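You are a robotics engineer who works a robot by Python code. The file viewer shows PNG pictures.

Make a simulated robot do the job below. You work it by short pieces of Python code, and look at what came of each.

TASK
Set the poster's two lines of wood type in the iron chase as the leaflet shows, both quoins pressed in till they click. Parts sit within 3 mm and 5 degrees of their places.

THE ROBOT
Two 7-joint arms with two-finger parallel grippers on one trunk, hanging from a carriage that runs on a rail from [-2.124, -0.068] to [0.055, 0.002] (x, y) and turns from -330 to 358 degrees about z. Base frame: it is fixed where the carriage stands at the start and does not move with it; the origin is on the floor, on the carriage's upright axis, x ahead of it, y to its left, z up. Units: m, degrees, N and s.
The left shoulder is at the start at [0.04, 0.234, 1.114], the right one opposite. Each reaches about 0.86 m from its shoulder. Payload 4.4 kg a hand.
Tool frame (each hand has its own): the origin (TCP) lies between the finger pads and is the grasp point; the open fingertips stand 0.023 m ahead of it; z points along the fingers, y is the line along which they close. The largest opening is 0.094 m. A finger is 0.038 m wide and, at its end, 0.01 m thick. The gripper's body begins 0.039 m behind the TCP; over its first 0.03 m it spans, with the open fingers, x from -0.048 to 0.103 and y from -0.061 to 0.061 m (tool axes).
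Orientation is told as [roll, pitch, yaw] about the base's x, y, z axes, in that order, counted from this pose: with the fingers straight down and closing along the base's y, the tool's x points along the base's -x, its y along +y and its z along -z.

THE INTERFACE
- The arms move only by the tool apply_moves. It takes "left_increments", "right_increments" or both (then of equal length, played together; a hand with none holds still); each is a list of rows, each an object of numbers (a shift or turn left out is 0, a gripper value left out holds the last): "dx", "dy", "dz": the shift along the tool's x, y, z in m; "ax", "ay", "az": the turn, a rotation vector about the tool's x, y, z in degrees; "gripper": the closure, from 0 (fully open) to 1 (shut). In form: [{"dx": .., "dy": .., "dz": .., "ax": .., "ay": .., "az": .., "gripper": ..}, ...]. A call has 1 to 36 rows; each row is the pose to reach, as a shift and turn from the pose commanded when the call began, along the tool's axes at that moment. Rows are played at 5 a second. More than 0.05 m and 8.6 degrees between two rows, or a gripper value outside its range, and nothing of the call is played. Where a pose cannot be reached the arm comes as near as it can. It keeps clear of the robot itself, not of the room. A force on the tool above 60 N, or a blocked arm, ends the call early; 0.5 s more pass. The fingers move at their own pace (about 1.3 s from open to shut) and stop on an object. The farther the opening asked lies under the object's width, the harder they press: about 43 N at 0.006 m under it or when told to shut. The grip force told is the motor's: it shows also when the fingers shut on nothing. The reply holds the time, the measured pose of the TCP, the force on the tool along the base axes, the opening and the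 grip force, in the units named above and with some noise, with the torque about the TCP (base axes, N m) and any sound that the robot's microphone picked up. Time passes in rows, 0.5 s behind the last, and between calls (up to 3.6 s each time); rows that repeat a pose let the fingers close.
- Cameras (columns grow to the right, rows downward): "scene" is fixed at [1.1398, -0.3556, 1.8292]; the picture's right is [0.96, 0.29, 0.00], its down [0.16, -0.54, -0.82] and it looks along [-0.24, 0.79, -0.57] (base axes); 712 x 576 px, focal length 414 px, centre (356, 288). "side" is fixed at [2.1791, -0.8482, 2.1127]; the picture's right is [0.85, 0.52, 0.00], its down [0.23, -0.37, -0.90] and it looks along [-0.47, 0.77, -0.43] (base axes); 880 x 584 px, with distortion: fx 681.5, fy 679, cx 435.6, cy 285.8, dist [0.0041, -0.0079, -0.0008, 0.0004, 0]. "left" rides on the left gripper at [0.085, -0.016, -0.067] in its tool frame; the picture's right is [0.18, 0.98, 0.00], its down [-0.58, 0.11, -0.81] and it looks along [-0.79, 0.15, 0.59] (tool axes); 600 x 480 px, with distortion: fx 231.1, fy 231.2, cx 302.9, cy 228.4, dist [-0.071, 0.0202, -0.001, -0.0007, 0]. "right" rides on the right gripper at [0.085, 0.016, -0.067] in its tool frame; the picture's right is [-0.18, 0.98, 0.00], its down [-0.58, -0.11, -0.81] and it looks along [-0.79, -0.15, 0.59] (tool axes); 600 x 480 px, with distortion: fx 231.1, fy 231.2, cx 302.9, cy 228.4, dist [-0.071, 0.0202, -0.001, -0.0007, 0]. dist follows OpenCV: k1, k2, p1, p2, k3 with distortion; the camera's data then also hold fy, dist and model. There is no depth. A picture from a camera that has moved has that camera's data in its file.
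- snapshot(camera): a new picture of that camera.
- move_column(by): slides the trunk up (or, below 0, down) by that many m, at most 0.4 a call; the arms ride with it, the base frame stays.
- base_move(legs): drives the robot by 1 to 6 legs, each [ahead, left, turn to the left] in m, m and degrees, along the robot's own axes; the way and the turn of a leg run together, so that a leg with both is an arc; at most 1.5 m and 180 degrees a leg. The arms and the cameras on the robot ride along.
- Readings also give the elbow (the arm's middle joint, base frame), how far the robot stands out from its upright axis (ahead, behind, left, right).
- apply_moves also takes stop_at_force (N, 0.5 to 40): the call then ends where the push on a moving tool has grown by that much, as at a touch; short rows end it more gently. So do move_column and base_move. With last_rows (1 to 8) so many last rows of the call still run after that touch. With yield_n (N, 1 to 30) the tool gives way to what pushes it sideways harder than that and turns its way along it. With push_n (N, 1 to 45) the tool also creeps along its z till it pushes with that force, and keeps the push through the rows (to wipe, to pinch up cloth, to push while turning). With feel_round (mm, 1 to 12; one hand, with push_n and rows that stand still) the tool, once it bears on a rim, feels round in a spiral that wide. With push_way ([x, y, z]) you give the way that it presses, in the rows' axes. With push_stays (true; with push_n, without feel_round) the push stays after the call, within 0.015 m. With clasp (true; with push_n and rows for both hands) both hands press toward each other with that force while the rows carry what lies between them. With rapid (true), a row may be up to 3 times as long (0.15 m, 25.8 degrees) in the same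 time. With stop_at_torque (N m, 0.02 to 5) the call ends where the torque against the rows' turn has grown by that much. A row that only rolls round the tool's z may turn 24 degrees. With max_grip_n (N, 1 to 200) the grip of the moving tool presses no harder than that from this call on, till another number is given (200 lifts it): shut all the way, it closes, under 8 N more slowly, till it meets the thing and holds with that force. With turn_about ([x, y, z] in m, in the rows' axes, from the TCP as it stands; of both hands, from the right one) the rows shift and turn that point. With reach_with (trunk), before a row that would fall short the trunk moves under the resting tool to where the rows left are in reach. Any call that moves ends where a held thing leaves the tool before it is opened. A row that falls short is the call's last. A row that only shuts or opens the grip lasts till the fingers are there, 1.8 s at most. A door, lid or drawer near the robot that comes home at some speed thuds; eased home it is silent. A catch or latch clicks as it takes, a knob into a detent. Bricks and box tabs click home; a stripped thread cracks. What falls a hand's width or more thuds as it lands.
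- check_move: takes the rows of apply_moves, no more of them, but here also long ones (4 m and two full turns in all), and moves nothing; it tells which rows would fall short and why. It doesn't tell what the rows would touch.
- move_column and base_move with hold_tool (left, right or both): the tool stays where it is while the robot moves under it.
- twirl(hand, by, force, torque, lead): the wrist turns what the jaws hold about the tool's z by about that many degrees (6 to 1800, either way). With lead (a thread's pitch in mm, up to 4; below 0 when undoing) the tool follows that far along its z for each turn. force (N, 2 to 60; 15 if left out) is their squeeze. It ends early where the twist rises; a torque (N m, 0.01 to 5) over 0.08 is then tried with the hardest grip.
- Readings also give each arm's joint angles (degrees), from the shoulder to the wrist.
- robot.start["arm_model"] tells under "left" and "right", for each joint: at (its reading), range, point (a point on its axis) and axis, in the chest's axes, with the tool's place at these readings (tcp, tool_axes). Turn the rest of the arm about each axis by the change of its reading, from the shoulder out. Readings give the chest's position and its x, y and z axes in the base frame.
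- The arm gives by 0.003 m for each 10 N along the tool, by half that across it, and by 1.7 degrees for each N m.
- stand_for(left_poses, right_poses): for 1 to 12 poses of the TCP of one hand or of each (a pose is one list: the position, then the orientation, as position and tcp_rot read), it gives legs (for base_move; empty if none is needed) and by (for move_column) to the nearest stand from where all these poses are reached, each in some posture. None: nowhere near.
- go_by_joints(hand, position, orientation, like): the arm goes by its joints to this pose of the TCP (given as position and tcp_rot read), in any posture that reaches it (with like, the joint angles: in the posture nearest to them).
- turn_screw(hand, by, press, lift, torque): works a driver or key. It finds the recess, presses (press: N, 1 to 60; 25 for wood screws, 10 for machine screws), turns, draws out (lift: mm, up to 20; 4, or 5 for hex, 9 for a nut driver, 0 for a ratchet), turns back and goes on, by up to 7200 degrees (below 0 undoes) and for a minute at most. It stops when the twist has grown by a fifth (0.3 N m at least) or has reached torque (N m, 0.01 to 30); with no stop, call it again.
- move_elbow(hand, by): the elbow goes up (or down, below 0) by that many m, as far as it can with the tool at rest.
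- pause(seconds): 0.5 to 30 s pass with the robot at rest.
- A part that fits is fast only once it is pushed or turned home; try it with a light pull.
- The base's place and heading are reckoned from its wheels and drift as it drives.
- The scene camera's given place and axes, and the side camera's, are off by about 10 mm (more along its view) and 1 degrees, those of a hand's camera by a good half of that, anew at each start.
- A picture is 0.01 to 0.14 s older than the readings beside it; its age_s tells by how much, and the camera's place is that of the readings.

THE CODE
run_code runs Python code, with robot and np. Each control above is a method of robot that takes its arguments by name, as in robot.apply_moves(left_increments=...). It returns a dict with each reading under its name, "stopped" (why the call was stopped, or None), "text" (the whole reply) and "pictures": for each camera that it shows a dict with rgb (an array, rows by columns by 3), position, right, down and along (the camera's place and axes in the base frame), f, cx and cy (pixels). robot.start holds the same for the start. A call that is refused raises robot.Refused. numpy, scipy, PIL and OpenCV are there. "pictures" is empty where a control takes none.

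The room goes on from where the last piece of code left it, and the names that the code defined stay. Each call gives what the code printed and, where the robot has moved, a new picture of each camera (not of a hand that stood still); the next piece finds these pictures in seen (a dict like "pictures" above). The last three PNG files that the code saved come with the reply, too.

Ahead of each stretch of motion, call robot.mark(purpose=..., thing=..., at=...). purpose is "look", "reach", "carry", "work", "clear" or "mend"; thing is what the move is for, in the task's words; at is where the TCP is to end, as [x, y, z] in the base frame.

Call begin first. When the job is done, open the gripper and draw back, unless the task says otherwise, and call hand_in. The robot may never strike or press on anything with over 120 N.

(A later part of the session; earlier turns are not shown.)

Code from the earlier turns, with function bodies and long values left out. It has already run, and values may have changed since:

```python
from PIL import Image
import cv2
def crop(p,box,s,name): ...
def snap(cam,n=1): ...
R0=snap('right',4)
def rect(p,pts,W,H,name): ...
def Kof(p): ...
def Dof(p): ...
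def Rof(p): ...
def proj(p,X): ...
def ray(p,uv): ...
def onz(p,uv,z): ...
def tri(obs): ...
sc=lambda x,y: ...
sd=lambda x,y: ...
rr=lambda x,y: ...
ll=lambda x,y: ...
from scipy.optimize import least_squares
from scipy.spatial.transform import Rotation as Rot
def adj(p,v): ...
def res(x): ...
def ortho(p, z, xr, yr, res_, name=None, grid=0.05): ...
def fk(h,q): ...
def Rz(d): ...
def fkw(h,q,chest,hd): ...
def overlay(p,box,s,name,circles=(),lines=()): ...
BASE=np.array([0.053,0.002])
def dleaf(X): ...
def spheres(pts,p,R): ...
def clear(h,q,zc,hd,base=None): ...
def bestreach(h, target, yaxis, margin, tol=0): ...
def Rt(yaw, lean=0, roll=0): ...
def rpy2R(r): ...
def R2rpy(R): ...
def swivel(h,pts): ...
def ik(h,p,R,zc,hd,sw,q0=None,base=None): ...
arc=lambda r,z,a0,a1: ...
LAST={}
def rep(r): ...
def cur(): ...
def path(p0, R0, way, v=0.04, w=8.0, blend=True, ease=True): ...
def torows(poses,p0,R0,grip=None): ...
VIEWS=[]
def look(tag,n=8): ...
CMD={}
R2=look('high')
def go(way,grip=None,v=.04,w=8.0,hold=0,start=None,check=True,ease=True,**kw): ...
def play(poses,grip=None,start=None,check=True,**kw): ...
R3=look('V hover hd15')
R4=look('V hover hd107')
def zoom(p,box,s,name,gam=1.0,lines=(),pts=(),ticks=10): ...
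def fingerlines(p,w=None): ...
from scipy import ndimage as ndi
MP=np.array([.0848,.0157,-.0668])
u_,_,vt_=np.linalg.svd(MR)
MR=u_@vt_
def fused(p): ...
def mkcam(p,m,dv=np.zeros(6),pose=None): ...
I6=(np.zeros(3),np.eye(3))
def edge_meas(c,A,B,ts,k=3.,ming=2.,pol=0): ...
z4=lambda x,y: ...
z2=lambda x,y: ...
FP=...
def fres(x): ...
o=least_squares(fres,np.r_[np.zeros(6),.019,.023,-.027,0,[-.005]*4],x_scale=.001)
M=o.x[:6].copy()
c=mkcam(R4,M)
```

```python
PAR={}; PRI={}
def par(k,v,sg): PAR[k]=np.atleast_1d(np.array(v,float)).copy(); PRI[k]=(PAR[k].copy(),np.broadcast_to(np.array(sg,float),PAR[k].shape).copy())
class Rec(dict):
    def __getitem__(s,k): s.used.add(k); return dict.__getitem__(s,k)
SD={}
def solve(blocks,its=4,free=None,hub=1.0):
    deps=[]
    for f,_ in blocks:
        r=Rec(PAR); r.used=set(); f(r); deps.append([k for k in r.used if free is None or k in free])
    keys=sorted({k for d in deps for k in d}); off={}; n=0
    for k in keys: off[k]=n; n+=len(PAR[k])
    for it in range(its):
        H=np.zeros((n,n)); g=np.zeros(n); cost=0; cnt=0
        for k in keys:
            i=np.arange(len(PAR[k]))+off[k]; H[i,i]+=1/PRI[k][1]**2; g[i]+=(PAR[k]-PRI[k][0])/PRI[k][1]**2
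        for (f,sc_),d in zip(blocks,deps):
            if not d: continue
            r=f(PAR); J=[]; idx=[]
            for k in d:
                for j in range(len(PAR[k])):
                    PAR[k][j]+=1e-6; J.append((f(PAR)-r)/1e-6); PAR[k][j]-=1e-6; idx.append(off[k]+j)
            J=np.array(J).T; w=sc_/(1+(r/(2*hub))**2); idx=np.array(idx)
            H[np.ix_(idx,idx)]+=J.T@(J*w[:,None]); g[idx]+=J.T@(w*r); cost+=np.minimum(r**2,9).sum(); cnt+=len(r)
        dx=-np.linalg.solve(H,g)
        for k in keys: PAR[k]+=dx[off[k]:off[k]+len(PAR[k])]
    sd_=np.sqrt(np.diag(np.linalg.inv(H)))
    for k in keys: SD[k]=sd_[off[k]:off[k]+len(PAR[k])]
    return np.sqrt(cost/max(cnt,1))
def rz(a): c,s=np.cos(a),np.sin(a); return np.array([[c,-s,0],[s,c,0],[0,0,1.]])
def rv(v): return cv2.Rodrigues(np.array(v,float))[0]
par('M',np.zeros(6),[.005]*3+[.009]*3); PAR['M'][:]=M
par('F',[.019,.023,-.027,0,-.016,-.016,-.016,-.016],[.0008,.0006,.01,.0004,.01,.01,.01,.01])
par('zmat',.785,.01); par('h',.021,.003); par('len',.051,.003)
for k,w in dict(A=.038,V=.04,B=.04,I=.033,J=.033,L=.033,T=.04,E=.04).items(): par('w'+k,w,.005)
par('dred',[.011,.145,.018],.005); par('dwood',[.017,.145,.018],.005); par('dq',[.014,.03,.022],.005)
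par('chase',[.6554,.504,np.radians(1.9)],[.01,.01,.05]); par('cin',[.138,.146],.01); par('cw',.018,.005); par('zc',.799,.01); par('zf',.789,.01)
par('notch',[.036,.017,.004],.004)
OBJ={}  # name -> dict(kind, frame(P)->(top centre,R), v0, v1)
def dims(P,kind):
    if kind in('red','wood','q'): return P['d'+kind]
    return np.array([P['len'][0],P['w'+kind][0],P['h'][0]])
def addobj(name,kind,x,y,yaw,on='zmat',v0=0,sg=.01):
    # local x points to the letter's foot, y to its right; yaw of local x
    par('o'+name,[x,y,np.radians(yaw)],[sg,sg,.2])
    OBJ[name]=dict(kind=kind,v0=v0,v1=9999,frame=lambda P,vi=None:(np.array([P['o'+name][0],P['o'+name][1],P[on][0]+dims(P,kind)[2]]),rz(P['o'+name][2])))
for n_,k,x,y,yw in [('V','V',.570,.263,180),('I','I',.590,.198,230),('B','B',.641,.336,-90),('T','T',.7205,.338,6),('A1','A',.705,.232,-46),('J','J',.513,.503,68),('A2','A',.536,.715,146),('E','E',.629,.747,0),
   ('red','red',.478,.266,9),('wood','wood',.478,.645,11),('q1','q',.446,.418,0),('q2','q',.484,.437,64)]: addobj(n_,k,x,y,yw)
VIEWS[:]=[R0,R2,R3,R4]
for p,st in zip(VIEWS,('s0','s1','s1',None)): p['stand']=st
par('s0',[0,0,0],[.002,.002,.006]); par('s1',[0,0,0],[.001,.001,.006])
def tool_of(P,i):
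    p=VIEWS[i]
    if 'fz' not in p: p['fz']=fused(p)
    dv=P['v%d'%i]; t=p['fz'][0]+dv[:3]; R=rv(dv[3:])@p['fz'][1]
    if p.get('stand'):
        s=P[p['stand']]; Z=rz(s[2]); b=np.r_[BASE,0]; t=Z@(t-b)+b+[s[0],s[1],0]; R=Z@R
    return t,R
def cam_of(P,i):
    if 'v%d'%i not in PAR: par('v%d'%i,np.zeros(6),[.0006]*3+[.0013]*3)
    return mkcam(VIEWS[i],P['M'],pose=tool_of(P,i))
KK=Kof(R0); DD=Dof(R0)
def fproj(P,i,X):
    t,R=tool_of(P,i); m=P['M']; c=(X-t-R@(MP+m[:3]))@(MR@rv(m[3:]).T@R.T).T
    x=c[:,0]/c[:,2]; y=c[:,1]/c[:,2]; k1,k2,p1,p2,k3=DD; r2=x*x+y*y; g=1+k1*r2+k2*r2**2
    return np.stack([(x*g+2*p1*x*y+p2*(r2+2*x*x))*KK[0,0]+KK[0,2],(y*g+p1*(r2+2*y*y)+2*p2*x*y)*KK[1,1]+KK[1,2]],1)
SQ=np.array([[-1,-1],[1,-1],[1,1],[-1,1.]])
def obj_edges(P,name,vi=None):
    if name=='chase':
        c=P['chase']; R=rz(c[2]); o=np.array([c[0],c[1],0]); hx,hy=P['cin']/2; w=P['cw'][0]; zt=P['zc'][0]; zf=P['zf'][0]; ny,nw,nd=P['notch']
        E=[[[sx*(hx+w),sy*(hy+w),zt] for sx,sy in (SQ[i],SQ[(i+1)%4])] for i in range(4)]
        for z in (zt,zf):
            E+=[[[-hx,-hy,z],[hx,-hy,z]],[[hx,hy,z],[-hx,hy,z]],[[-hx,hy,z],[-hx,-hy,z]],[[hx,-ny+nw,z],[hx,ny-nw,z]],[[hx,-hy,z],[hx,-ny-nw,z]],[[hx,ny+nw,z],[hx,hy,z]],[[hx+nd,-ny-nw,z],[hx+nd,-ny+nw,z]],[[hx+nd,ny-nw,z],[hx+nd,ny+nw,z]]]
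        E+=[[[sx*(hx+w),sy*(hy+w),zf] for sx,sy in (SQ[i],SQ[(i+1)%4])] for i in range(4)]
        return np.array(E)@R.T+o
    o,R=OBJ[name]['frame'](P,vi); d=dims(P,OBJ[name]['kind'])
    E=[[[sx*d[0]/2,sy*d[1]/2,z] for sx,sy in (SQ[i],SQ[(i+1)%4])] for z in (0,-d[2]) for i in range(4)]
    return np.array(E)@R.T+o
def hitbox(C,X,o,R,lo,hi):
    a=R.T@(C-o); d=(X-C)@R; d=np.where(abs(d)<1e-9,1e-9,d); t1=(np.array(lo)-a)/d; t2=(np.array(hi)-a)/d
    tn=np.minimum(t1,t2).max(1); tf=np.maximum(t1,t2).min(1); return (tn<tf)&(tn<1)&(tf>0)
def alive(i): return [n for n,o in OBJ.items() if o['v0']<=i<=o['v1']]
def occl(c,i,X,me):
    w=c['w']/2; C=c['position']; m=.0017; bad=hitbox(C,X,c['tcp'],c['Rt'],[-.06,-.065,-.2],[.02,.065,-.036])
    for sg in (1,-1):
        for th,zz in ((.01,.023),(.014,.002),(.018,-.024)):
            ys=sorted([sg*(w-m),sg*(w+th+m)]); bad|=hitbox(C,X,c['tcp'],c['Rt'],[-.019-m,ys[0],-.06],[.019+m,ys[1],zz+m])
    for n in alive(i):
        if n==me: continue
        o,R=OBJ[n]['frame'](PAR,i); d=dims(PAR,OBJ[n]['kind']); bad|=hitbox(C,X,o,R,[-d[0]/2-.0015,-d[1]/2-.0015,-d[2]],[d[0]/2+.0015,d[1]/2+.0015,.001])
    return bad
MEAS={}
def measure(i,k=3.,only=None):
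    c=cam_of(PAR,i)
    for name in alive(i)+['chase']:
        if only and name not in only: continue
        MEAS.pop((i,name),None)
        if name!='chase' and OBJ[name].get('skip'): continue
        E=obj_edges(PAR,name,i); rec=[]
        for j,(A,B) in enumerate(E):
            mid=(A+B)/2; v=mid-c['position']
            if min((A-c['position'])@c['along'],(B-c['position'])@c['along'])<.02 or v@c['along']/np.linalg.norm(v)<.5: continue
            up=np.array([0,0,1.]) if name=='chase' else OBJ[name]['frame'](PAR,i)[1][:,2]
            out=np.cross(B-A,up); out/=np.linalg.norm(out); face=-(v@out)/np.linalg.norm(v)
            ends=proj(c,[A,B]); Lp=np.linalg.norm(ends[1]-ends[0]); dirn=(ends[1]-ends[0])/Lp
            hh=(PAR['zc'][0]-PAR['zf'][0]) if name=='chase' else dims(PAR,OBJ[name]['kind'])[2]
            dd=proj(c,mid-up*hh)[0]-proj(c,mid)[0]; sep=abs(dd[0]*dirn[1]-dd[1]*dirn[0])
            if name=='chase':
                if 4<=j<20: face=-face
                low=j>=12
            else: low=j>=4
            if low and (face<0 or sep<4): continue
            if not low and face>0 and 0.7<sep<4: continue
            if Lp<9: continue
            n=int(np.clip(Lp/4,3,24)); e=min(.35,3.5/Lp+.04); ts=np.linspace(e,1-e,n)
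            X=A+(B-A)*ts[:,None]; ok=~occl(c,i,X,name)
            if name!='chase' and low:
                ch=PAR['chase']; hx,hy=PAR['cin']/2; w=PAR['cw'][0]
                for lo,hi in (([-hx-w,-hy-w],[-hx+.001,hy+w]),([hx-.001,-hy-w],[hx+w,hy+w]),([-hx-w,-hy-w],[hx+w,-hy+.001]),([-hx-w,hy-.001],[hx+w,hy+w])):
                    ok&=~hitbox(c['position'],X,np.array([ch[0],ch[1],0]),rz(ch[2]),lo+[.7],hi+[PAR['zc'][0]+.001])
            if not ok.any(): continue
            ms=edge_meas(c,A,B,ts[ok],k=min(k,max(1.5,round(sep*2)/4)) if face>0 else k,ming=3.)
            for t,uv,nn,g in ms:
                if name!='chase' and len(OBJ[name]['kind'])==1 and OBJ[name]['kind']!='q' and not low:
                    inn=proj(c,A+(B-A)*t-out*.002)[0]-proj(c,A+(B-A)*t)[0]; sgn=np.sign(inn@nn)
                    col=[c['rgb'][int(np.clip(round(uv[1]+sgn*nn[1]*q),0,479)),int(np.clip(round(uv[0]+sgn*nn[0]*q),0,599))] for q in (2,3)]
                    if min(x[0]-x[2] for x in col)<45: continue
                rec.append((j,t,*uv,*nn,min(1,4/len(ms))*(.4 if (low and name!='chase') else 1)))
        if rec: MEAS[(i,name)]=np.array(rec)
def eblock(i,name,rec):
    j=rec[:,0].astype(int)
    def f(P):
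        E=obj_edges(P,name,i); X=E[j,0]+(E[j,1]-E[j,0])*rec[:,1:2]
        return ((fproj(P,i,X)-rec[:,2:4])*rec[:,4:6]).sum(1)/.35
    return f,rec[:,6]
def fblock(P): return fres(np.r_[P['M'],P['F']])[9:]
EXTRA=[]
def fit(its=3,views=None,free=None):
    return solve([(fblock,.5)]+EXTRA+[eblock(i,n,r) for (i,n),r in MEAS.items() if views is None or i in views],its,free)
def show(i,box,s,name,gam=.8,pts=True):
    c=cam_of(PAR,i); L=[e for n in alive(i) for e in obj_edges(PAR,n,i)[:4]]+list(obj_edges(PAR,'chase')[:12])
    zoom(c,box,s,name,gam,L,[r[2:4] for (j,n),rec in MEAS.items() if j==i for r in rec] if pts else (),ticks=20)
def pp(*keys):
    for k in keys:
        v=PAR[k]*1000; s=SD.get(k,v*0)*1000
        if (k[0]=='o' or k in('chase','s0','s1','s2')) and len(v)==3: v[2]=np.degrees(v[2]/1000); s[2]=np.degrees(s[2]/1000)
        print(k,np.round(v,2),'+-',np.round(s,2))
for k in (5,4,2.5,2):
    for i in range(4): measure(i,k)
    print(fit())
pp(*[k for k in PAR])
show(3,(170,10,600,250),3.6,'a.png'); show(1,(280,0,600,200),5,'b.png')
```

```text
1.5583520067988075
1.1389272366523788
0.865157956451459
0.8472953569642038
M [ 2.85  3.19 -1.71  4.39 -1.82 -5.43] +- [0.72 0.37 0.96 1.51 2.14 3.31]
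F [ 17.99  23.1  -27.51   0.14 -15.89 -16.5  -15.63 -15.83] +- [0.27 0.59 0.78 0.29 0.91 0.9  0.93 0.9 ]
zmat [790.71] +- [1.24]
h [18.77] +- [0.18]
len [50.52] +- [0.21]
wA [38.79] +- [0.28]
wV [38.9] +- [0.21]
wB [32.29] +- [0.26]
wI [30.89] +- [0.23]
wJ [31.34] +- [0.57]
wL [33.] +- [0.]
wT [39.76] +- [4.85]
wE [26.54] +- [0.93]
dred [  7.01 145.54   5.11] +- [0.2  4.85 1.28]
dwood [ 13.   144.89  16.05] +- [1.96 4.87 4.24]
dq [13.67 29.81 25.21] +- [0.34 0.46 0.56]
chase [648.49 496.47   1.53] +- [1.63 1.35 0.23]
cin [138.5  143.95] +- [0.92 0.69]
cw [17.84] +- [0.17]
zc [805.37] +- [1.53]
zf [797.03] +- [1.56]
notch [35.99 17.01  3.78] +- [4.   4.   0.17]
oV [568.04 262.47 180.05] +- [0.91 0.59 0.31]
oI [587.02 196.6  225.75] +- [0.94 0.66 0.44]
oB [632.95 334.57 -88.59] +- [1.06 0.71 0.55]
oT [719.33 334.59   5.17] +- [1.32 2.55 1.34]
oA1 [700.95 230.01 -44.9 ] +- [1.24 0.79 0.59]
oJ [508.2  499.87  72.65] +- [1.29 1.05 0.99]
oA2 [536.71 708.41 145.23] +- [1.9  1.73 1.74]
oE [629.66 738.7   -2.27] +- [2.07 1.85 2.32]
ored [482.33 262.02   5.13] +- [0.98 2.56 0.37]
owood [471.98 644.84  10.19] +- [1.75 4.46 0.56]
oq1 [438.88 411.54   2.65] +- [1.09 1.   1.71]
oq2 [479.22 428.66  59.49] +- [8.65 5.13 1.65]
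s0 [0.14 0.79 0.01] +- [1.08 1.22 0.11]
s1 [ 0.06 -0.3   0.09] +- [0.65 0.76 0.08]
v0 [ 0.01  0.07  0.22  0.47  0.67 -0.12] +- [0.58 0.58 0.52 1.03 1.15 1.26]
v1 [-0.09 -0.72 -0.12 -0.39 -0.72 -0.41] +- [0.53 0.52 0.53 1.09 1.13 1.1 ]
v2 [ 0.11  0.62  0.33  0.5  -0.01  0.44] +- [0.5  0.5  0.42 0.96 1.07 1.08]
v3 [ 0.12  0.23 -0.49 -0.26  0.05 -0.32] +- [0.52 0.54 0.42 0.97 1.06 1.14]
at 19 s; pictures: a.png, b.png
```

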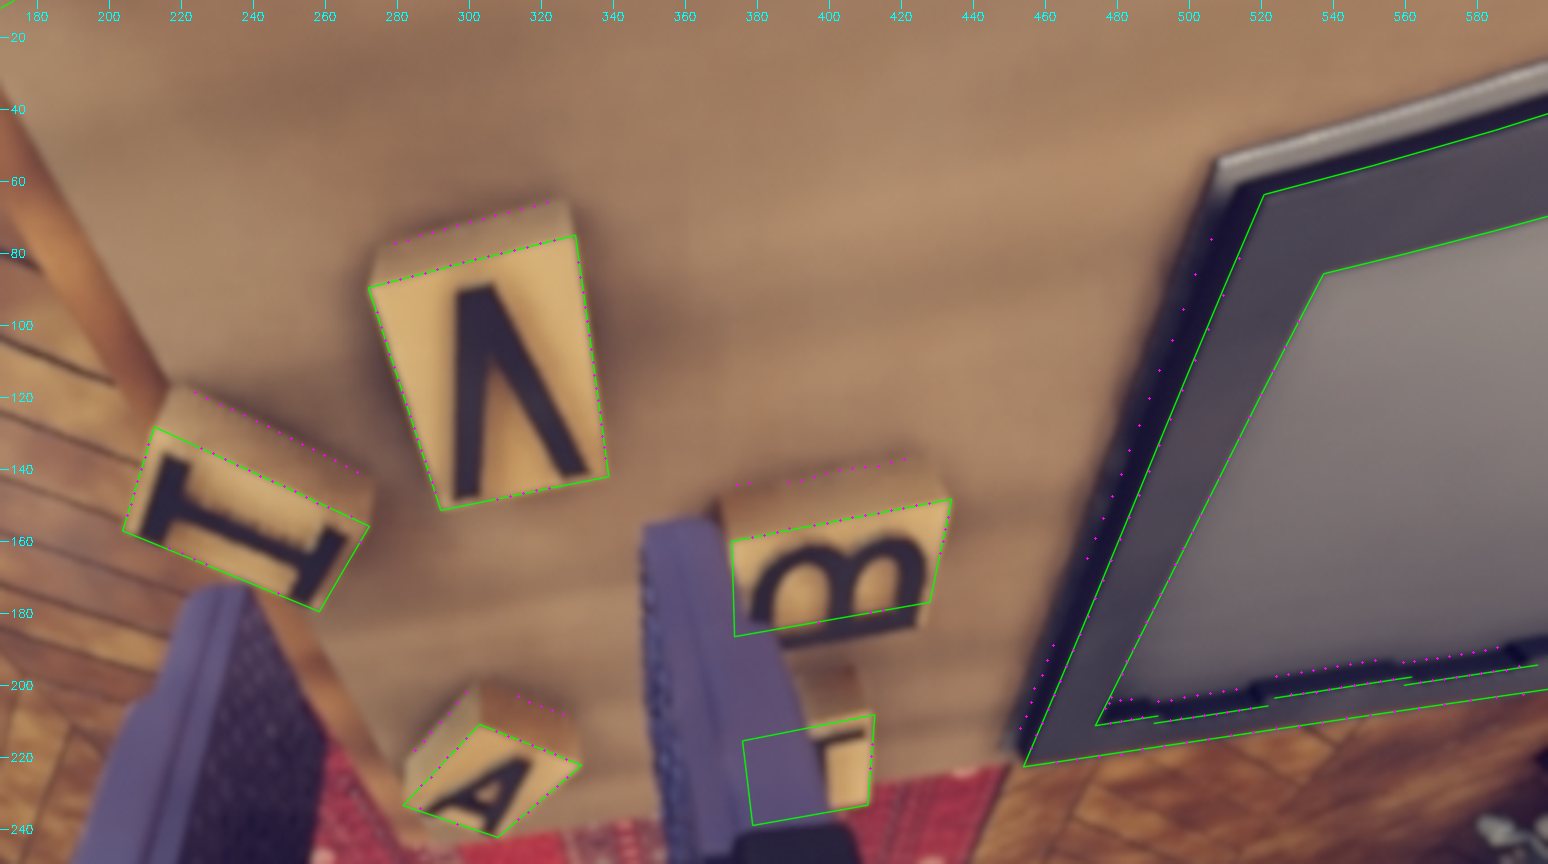

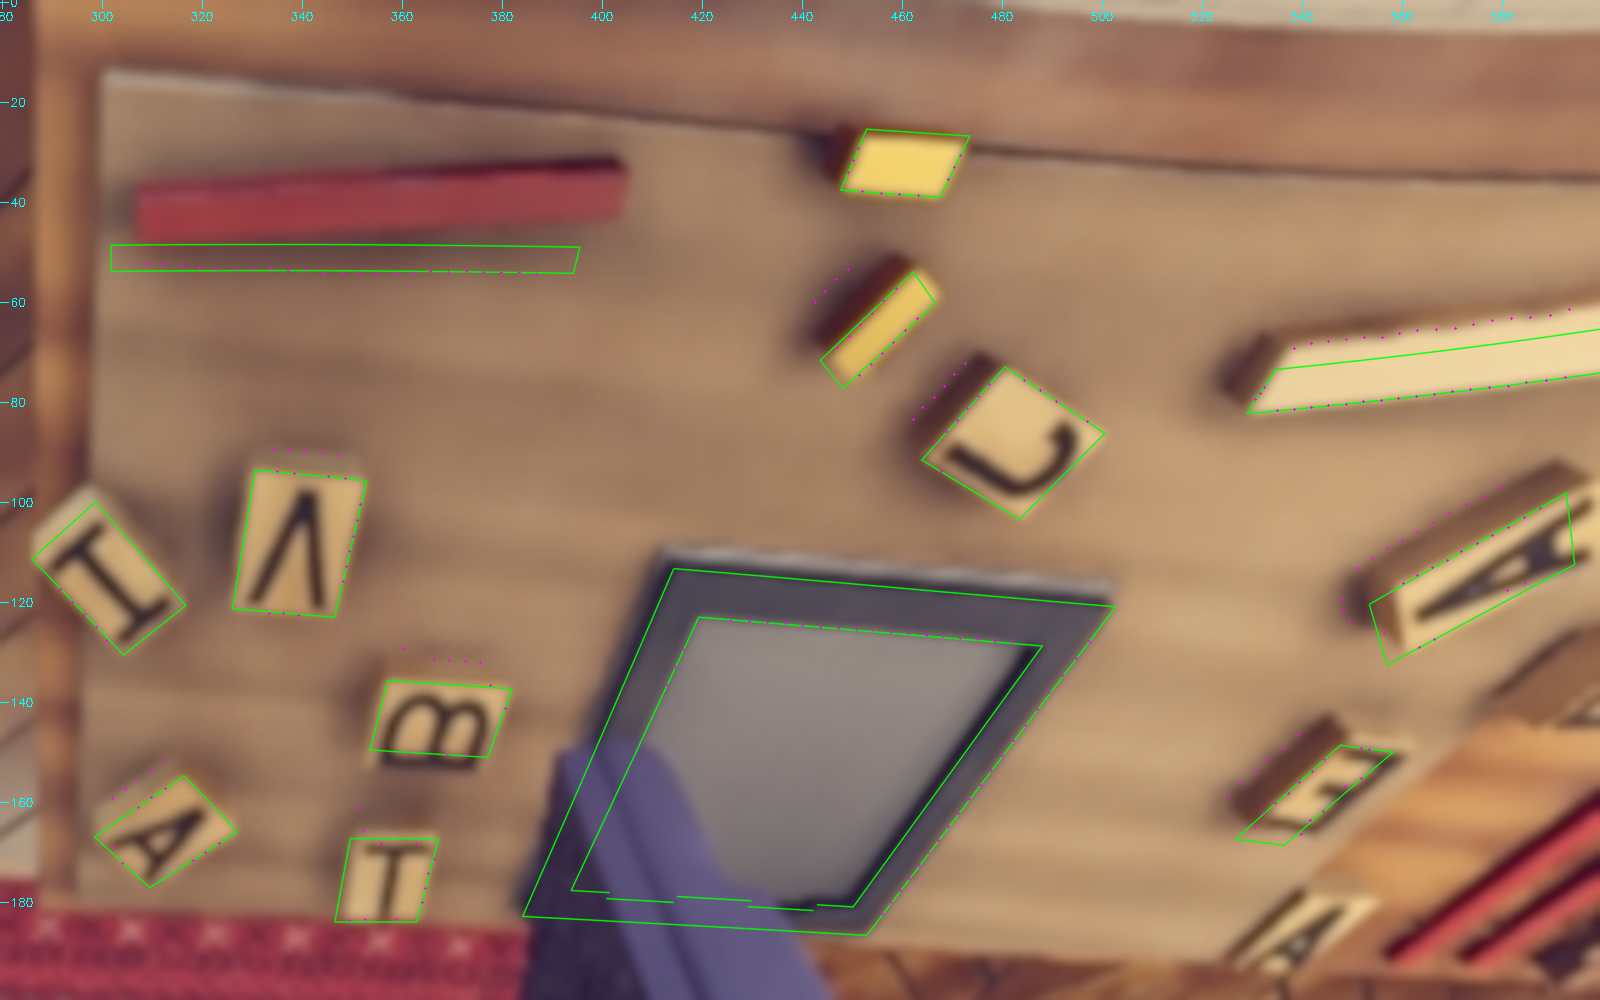

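```python
z5=lambda x,y:np.array([(x+.5)/5+279.5,(y+.5)/5-.5])
def ptblock(i,name,uvs,sig=.7):
    # top corners given by hand, matched to the nearest model corner
    uvs=np.array(uvs); pr=fproj(PAR,i,obj_edges(PAR,name,i)[:4,0]); 
    if len(uvs)==4: pr=pr-pr.mean(0)+uvs.mean(0)
    j=[np.argmin(np.linalg.norm(pr-u,axis=1)) for u in uvs]; assert len(set(j))==len(j),j
    return (lambda P:((fproj(P,i,obj_edges(P,name,i)[j,0])-uvs)/sig).ravel()),1.
for k in ('dred','dwood','dq','wB','wE','ored','owood','oB','oE','oA2'): PAR[k][:]=PRI[k][0]
PAR['oB'][:2]=[.637,.3346]; PAR['owood'][:2]=[.471,.642]
SKIP={(i,n) for i in (0,1) for n in ('red','wood','q1','q2','A2','E','T','B')}|{(2,'T'),(3,'T')}
EXTRA[:]=[ptblock(1,'red',[z5(138,193),z5(629,167),z5(621,214),z5(135,246)]),ptblock(0,'red',[rr(272,235),rr(905,18),rr(888,78),rr(275,288)]),
 ptblock(1,'q1',[z5(863,135),z5(965,143),z5(940,198),z5(842,190)]),ptblock(1,'q2',[z5(920,268),z5(941,294),z5(851,381),z5(830,357)]),ptblock(1,'wood',[z5(1288,348),z5(1250,414)]),ptblock(1,'A2',[z5(1392,597),z5(1407,653)])]
def refit(views,ks=(4,2.5,2),only=None):
    for k in ks:
        for i in views: measure(i,k,only)
        for s_ in SKIP: MEAS.pop(s_,None)
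        e=fit(2)
    print('rms',e)
refit(range(4),(2,2,2))
pp(*[k for k in PAR if k[0]!='v'])
```

```text
rms 0.7090233818063731
M [ 2.73  3.29 -1.36  5.44 -3.11 -4.75] +- [0.72 0.38 0.97 1.55 2.25 3.38]
F [ 17.95  23.09 -27.33   0.07 -15.82 -16.39 -15.56 -15.7 ] +- [0.27 0.59 0.78 0.29 0.91 0.9  0.92 0.9 ]
zmat [791.] +- [1.28]
h [18.57] +- [0.19]
len [50.49] +- [0.22]
wA [38.85] +- [0.29]
wV [38.78] +- [0.21]
wB [40.46] +- [4.85]
wI [31.] +- [0.24]
wJ [32.57] +- [4.84]
wL [33.] +- [0.]
wT [39.76] +- [4.85]
wE [40.] +- [0.93]
dred [ 10.4  141.1   23.22] +- [0.67 1.02 0.97]
dwood [ 18.39 145.03  17.03] +- [1.39 4.88 4.55]
dq [12.32 29.65 20.2 ] +- [0.65 0.74 4.57]
chase [648.37 495.57   1.53] +- [1.72 1.43 0.24]
cin [138.43 143.68] +- [0.96 0.72]
cw [17.79] +- [0.18]
zc [805.75] +- [1.6]
zf [797.44] +- [1.64]
notch [36.   17.    3.76] +- [4.   4.   0.17]
oV [568.29 262.27 180.01] +- [0.92 0.6  0.31]
oI [587.25 196.48 225.64] +- [0.95 0.66 0.45]
oB [637.34 334.26 -88.81] +- [2.62 0.74 0.64]
oT [719.33 334.59   5.17] +- [1.32 2.55 1.34]
oA1 [701.18 229.74 -44.95] +- [1.28 0.8  0.59]
oJ [508.6  499.25  70.33] +- [2.79 1.32 2.49]
oA2 [533.08 712.23 145.49] +- [2.2  2.31 1.87]
oE [629. 747.   0.] +- [2.07 1.85 2.32]
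ored [465.34 264.46   9.3 ] +- [1.43 0.77 0.84]
owood [469.12 643.12  10.38] +- [5.7  4.87 4.47]
oq1 [440.99 414.     2.44] +- [1.38 2.73 1.39]
oq2 [479.24 432.8   61.7 ] +- [1.69 2.93 2.09]
s0 [-0.04  0.54  0.08] +- [1.1  1.26 0.12]
s1 [ 0.01 -0.02  0.07] +- [0.65 0.76 0.08]
at 19 s; pictures: none, as the robot has not moved
```

```python
robot.mark(purpose='reach',thing='wood type V',at=[.5683,.2623,.8215])
def newview(tag,ks=(4,2.5,2),only=None):
    look(tag); i=len(VIEWS)-1; cam_of(PAR,i); refit([i],ks,only); t,R=tool_of(PAR,i); print('view',i,'tool',t,R2rpy(R)); return i
go([([.5683,.2623,.845],Rt(0))],grip=.048,start=tool_of(PAR,3),v=.03)
i=newview('V close')
pp('M','zmat','h','len','wV','wB','wI','oV','oI','chase','cin','zc','zf')
show(i,(130,10,600,290),3.3,'a.png')
```

```text
t 20.0 stopped: None
   position: [0.5671, 0.2627, 0.8465] | tcp_rot: [0.2, 0.1, -0.2] | contact_force: [-0.3, 0.2, -0.6] | wrist_torque: [-0.03, 0.0, 0.01] | gripper_width: 0.048 | finger_force: 0.1 | joint angles: [68.7, 124.1, -112.6, 126.3, 74.1, -50.6, 111.2] | elbow: [0.6277, 0.0227, 1.2202] | right joints allow a turn about the tool's z of: [70.0, -360.0] | robot x, y, heading: [0.0493, 0.0043, 105.7] | chest position: [0.0507, 0.001, 1.1632]
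   rows 4 meas-cmd mm [-1.2  0.4  1.5] deg [ 0.2  0.1 -0.2]
rms 0.7663920188882175
view 4 tool [0.5672 0.2628 0.8456] [0.2269 0.0926 0.0038]
M [ 2.74  3.2  -1.39  5.48 -2.98 -5.71] +- [0.71 0.37 0.96 1.37 1.91 3.34]
zmat [792.09] +- [1.14]
h [18.67] +- [0.14]
len [50.22] +- [0.2]
wV [38.46] +- [0.17]
wB [40.59] +- [4.85]
wI [30.96] +- [0.21]
oV [567.7 262.3 180. ] +- [0.83 0.45 0.28]
oI [586.61 196.81 225.71] +- [0.86 0.53 0.39]
chase [650.05 497.3    1.56] +- [1.37 0.99 0.23]
cin [139.56 144.29] +- [0.72 0.61]
zc [804.19] +- [1.2]
zf [795.63] +- [1.22]
code13:14: RuntimeWarning: invalid value encountered in cast
  cv2.polylines(im,[np.round(T(proj(p,X))*16).astype(np.int32)],False,(0,255,0),1,cv2.LINE_AA,4)
at 20 s; pictures: scene, right, side, a.png
```

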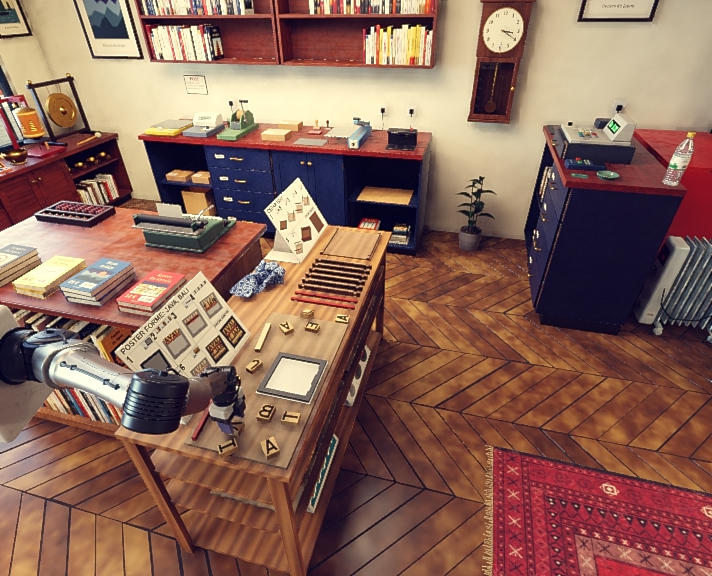

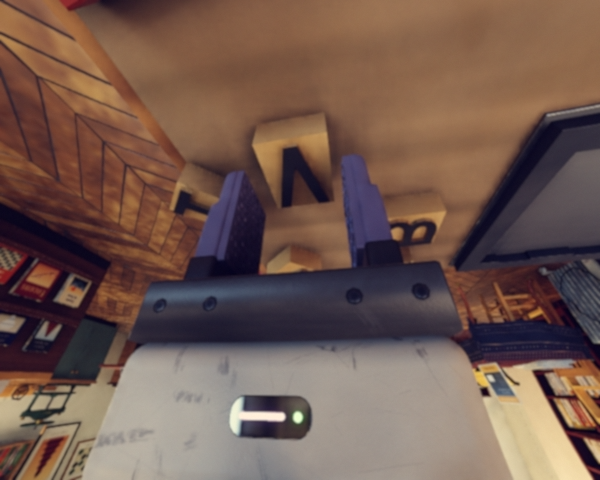

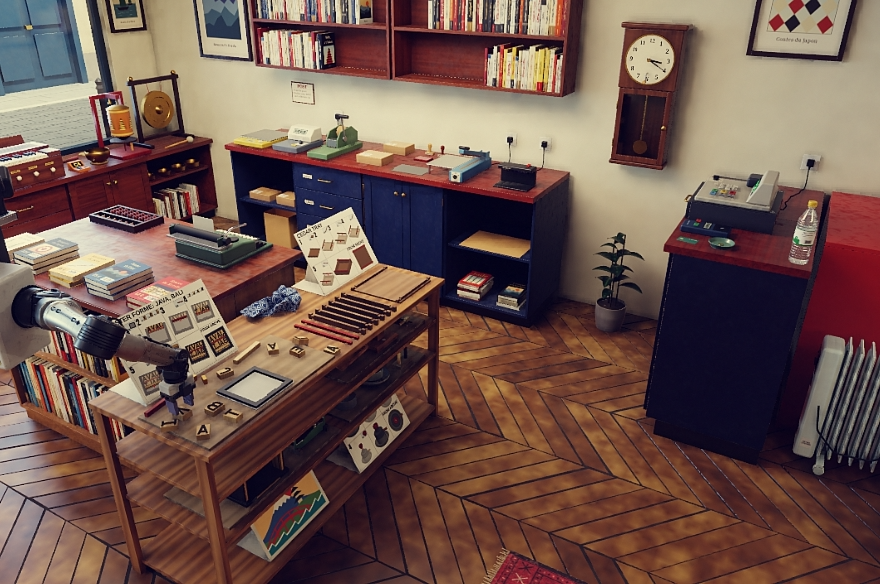

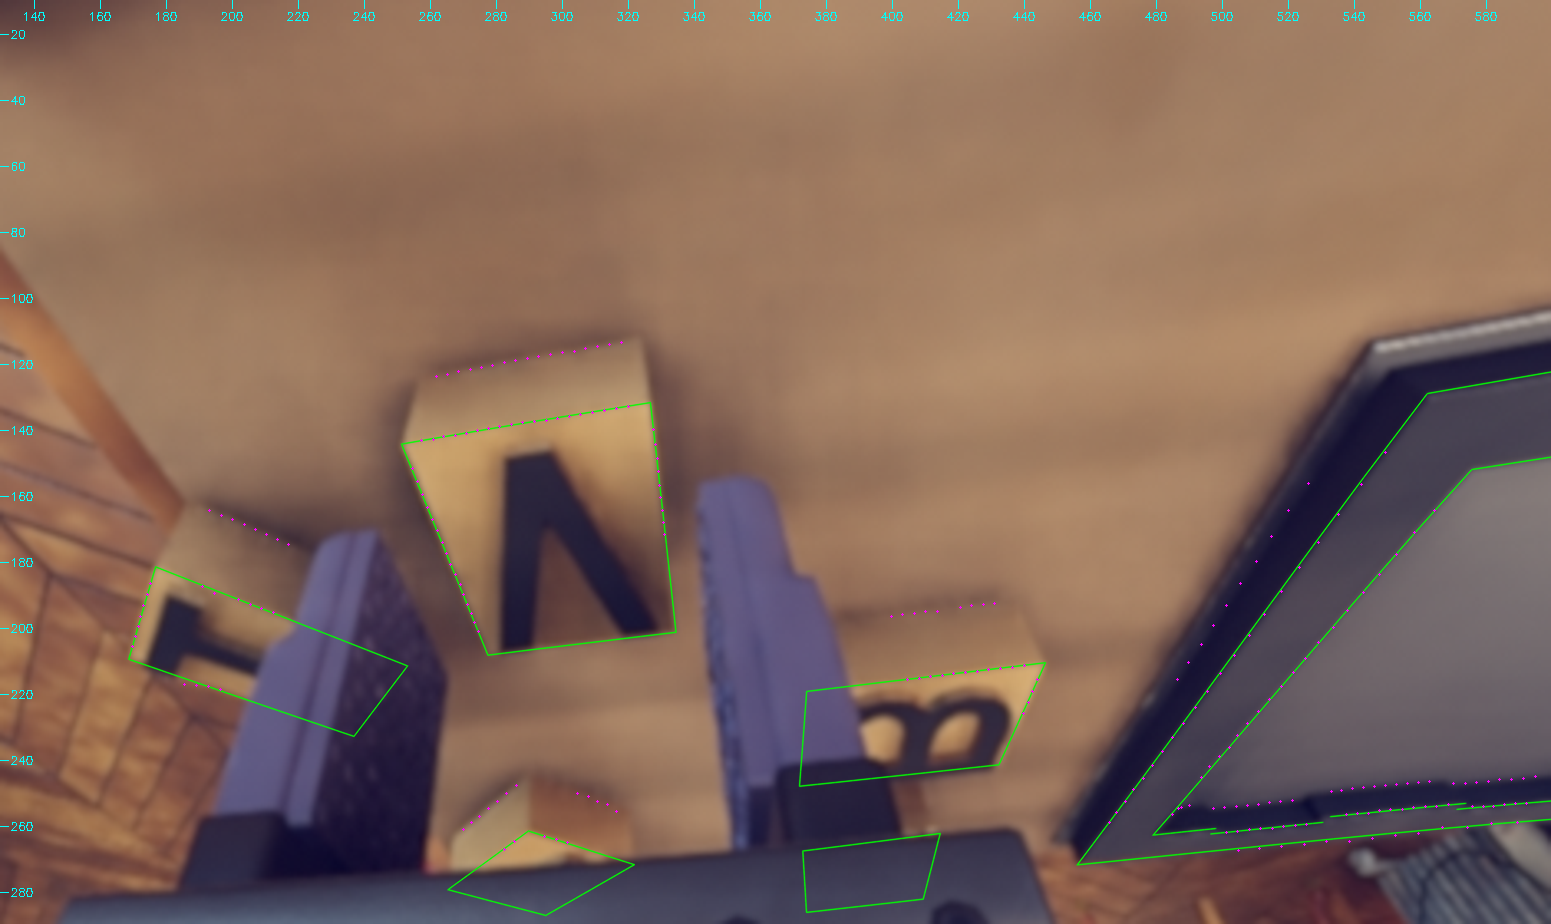

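```python
def CH(x,y,z): c=PAR['chase']; return rz(c[2])@[x,y,0]+[c[0],c[1],z]
def toCH(X): c=PAR['chase']; return (np.array(X)-[c[0],c[1],0])@rz(c[2])
def chyaw(): return np.degrees(PAR['chase'][2])
def here(): return tool_of(PAR,len(VIEWS)-1)
def grasp(p,R,n=20,v=.02,via=()):
    st=here(); poses=path(*st,list(via)+[(p,R)],v=v); k=len(poses); poses+=[poses[-1]]*2
    return play(poses,[None]*(k+1)+[0.],st,max_grip_n=n)
def held(name,new):
    # the part now rides with the tool, from the next view on
    o,R=OBJ[name]['frame'](PAR); t,Rt_=GR; i=len(VIEWS); OBJ[name]['v1']=i-1
    o0=Rt_.T@(o-t); Rr=Rt_.T@R; par('g'+new,np.zeros(6),[.0012,.002,.0008,.006,.008,.03])
    def fr(P,vi=None):
        t,R=tool_of(P,len(VIEWS)-1 if vi is None else vi); g=P['g'+new]; return t+R@(o0+g[:3]),R@rv(g[3:])@Rr
    OBJ[new]=dict(kind=OBJ[name]['kind'],v0=i,v1=9999,frame=fr,rel=lambda:(o0+PAR['g'+new][:3],rv(PAR['g'+new][3:])@Rr))
grasp([.5677,.2623,.8225],Rt(0)); GR=CMD['pose']
assert .033<LAST['right_gripper_width']<.041
held('V','Vh')
robot.mark(purpose='carry',thing='wood type V',at=list(map(float,CH(-.0445,-.014,.826))))
go([([.568,.264,.86],Rt(3)),([.575,.30,.878],Rt(30)),([.602,.46,.88],Rt(160)),(CH(-.038,-.014,.868),Rt(180+chyaw()))],v=.03,w=8.3)
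i=newview('V over slot',(6,4,2.5,2))
pp('M','zmat','h','len','wV','wJ','gVh','chase','cin','cw','zc','zf','oJ','oq1','oq2','dq')
show(i,(0,0,600,300),2.6,'a.png')
```

```text
t 22.1 stopped: None
   position: [0.5674, 0.2619, 0.8221] | tcp_rot: [-0.3, 0.0, 0.0] | contact_force: [0.3, 0.8, -0.1] | mean force: [0.13, 0.02, -0.14] | wrist_torque: [0.0, 0.04, 0.02] | gripper_width: 0.0375 | finger_force: 16.5 | joint angles: [68.9, 121.1, -116.6, 124.0, 71.6, -47.5, 113.2] | elbow: [0.6306, 0.0377, 1.2096] | right joints allow a turn about the tool's z of: [80.0, -360.0] | robot x, y, heading: [0.0493, 0.0043, 105.7] | chest position: [0.0507, 0.001, 1.1632]
   rows 5 meas-cmd mm [-0.3 -0.4 -0.4] deg [-0.3  0.  -0. ]
NOT PLAYED: right hand would fall short: row 25 (row 25: joint 5, 7 at its end (1 is at the shoulder); short by 0.002 m and 66.0 degrees; another posture of the arm reaches the last pose; with reach_with the robot looks for a place from which the rows are in reach)
Traceback (most recent call last):
  File "code18", line 20, in <module>
    go([([.568,.264,.86],Rt(3)),([.575,.30,.878],Rt(30)),([.602,.46,.88],Rt(160)),(CH(-.038,-.014,.868),Rt(180+chyaw()))],v=.03,w=8.3)
    ~~^^^^^^^^^^^^^^^^^^^^^^^^^^^^^^^^^^^^^^^^^^^^^^^^^^^^^^^^^^^^^^^^^^^^^^^^^^^^^^^^^^^^^^^^^^^^^^^^^^^^^^^^^^^^^^^^^^^^^^^^^^^^^^^^
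  File "code11", line 10, in go
    return play(poses,grip,(p0,R0),check,**kw)
  File "code11", line 17, in play
    if 'every row' not in c: print('NOT PLAYED:',c); raise RuntimeError(c)
                                                     ^^^^^^^^^^^^^^^^^^^^^
RuntimeError: right hand would fall short: row 25 (row 25: joint 5, 7 at its end (1 is at the shoulder); short by 0.002 m and 66.0 degrees; another posture of the arm reaches the last pose; with reach_with the robot looks for a place from which the rows are in reach)
at 22 s; pictures: scene, right, side
```

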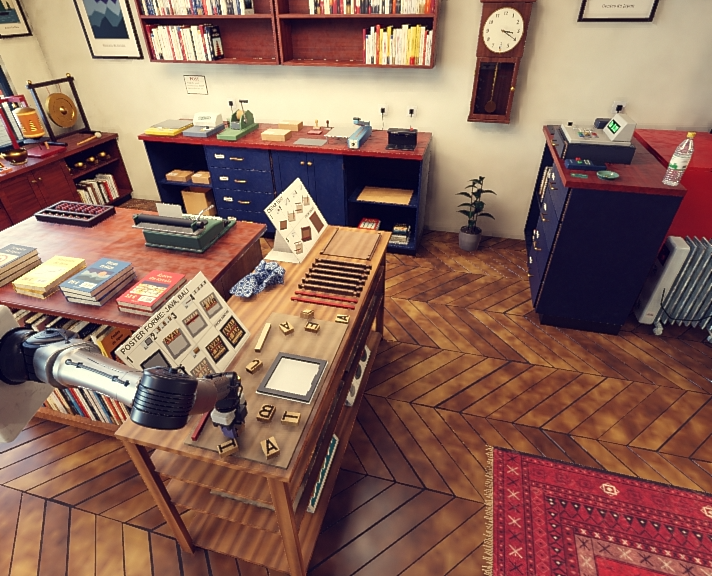

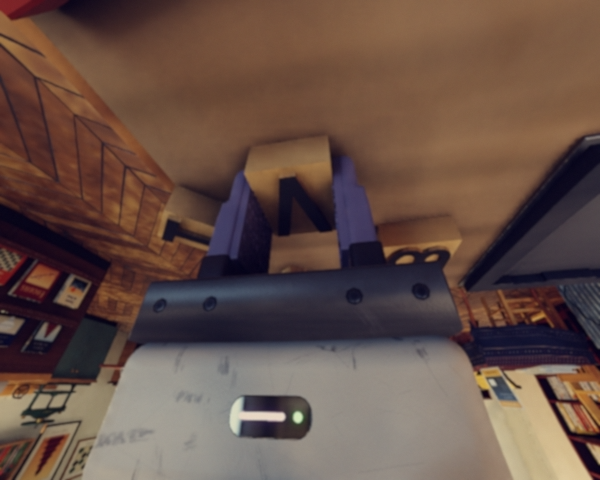

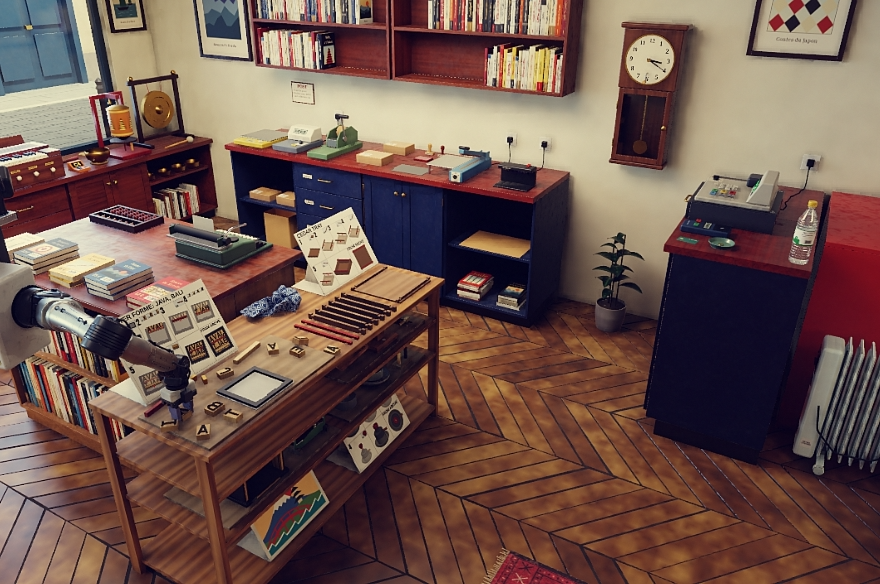

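```python
def torows(poses,p0,R0,grip=None):
    rows=[]; prev=np.zeros(3)
    for i,(p,R) in enumerate(poses):
        d=R0.T@(p-p0); a_=Rot.from_matrix(R0.T@R).as_rotvec(degrees=True); n=np.linalg.norm(a_)
        if n>1e-6:
            b_=a_*(n-360)/n
            if np.linalg.norm(b_-prev)<np.linalg.norm(a_-prev): a_=b_
        prev=a_
        row=dict(zip(('dx','dy','dz','ax','ay','az'),map(float,np.r_[d,a_])))
        if grip is not None:
            g=grip[i] if hasattr(grip,'__len__') else grip
            if g is not None: row['gripper']=float(np.clip(1-g/.094,0,1))
        rows.append(row)
    return rows
import warnings; warnings.filterwarnings('ignore')
go([([.568,.264,.86],Rt(3)),([.575,.30,.878],Rt(30)),([.602,.46,.88],Rt(160)),(CH(-.038,-.014,.868),Rt(180+chyaw()))],v=.03,w=8.3)
i=newview('V over slot',(6,4,2.5,2))
pp('M','zmat','h','len','wV','wJ','gVh','chase','cin','cw','zc','zf','oJ','oq1','oq2','dq')
show(i,(0,0,600,300),2.6,'a.png')
```

```text
t 23.7 stopped: stopped in row 7 (right hand): the held thing left the tool; the commanded pose is now the measured one
   position: [0.5788, 0.3111, 0.8759] | tcp_rot: [-0.4, 0.1, 39.1] | contact_force: [0.1, 0.1, -0.1] | wrist_torque: [-0.02, 0.0, -0.02] | gripper_width: 0.0294 | finger_force: 0.1 | joint angles: [65.6, 120.7, -101.8, 122.2, 82.5, -56.0, 69.2] | elbow: [0.6342, 0.0489, 1.2278] | right joints allow a turn about the tool's z of: [100.0, -240.0] | robot x, y, heading: [0.0493, 0.0043, 105.7] | chest position: [0.0507, 0.0011, 1.1636] | stopped in row 7 (right hand): the held thing left the tool; the commanded pose is now the measured one
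rms 0.8326565724505472
view 5 tool [0.5787 0.31   0.8773] [-0.2892  0.1133 39.2131]
M [ 3.48  3.1  -1.8   5.24 -3.05 -7.84] +- [0.52 0.35 0.68 1.11 1.41 3.16]
zmat [791.67] +- [0.81]
h [18.93] +- [0.11]
len [50.21] +- [0.16]
wV [38.54] +- [0.16]
wJ [30.32] +- [0.17]
gVh [-0.29  0.01 -0.31 -0.64 -1.    6.86] +- [ 0.56  2.    0.62  5.97  7.73 26.9 ]
chase [649.99 498.94   1.67] +- [1.07 0.87 0.2 ]
cin [140.58 144.45] +- [0.62 0.56]
cw [18.04] +- [0.12]
zc [803.34] +- [0.87]
zf [794.69] +- [0.89]
oJ [506.7  500.    72.61] +- [0.93 0.8  0.41]
oq1 [439.94 415.37   2.65] +- [0.86 0.92 1.38]
oq2 [478.3  434.7   63.14] +- [0.81 0.74 0.78]
dq [12.47 29.52 18.82] +- [0.21 0.53 0.28]
at 24 s; pictures: scene, right, side, a.png
```

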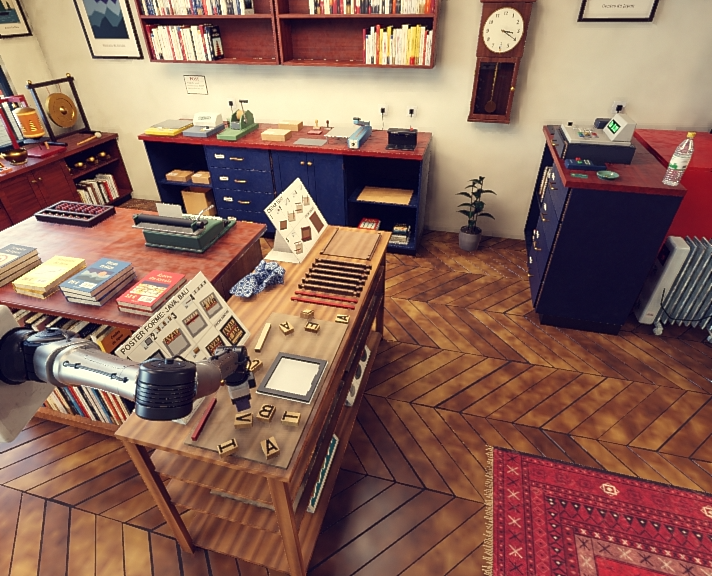

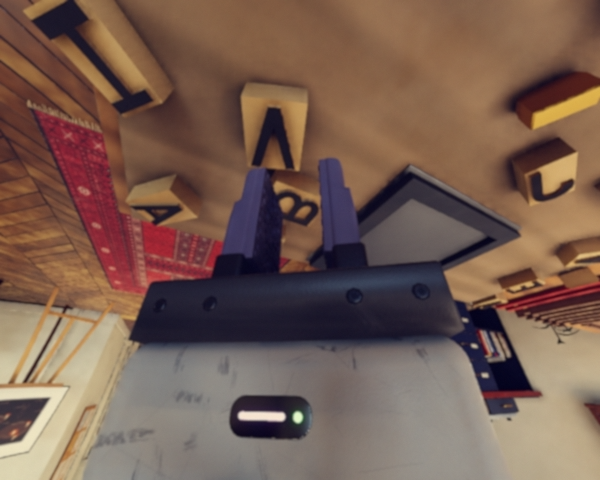

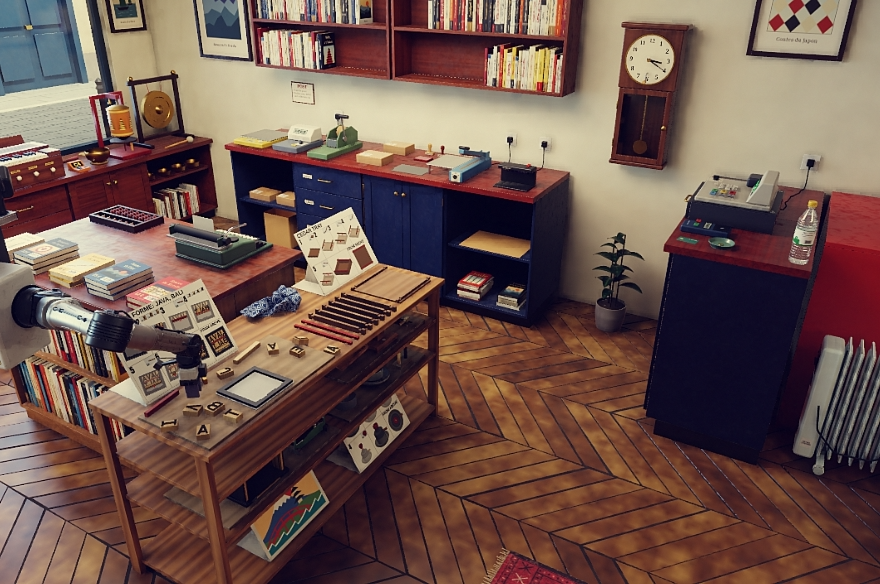

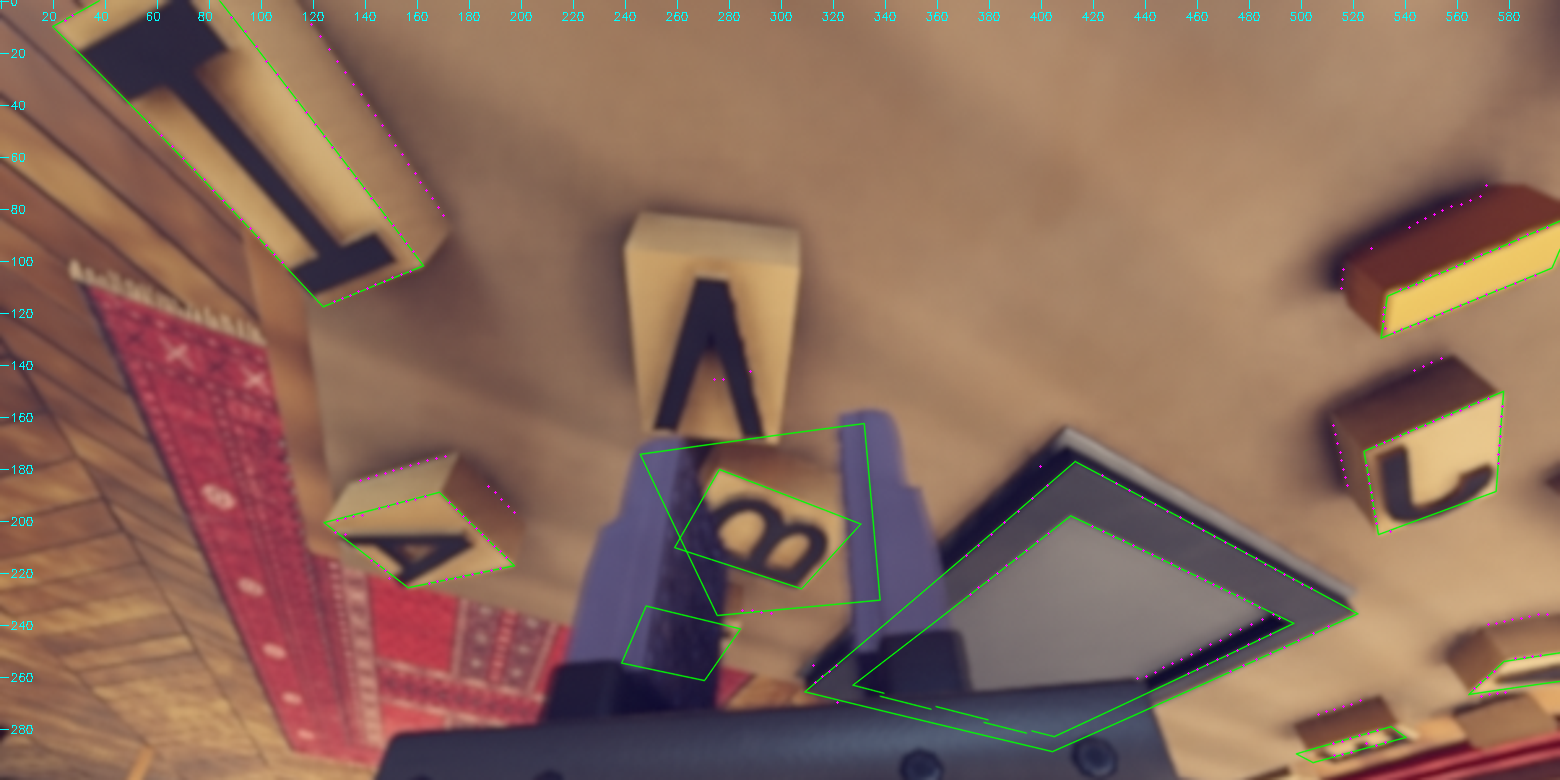

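```python
del OBJ['Vh']; MEAS.pop((5,'Vh'),None)
c=cam_of(PAR,5); X=onz(c,np.array([[627,250],[799,266],[778,443],[644,430]])/2.6,.8106); print(X)
d=(X[0]+X[1]-X[2]-X[3]); addobj('V2','V',*X.mean(0)[:2],np.degrees(np.arctan2(d[1],d[0])),v0=5)
OBJ['E']['skip']=True; OBJ['T']['skip']=True; SKIP|={(5,'A2')}
refit([5],(3,2)); refit(range(6),(2,))
pp('M','zmat','h','len','wV','oV2','oB','wB','chase','cin','cw','zc','zf')
show(5,(200,60,400,260),6,'a.png')
```

```text
[[0.5677 0.2661 0.8106]
 [0.5527 0.3006 0.8106]
 [0.599  0.3202 0.8106]
 [0.6133 0.2851 0.8106]]
rms 0.7853372904837179
rms 0.7539971669739082
M [ 3.49  3.08 -2.14  4.99 -2.56 -7.96] +- [0.6  0.35 0.88 1.14 1.38 3.16]
zmat [791.98] +- [1.04]
h [18.93] +- [0.11]
len [50.28] +- [0.16]
wV [38.54] +- [0.15]
oV2 [ 583.27  292.57 -157.52] +- [0.7  0.38 0.35]
oB [635.83 334.61 -88.77] +- [2.53 0.47 0.48]
wB [40.65] +- [4.85]
chase [649.98 499.07   1.68] +- [1.12 0.88 0.2 ]
cin [140.47 144.5 ] +- [0.59 0.57]
cw [18.07] +- [0.12]
zc [803.51] +- [1.08]
zf [794.86] +- [1.1]
at 24 s; pictures: a.png
```

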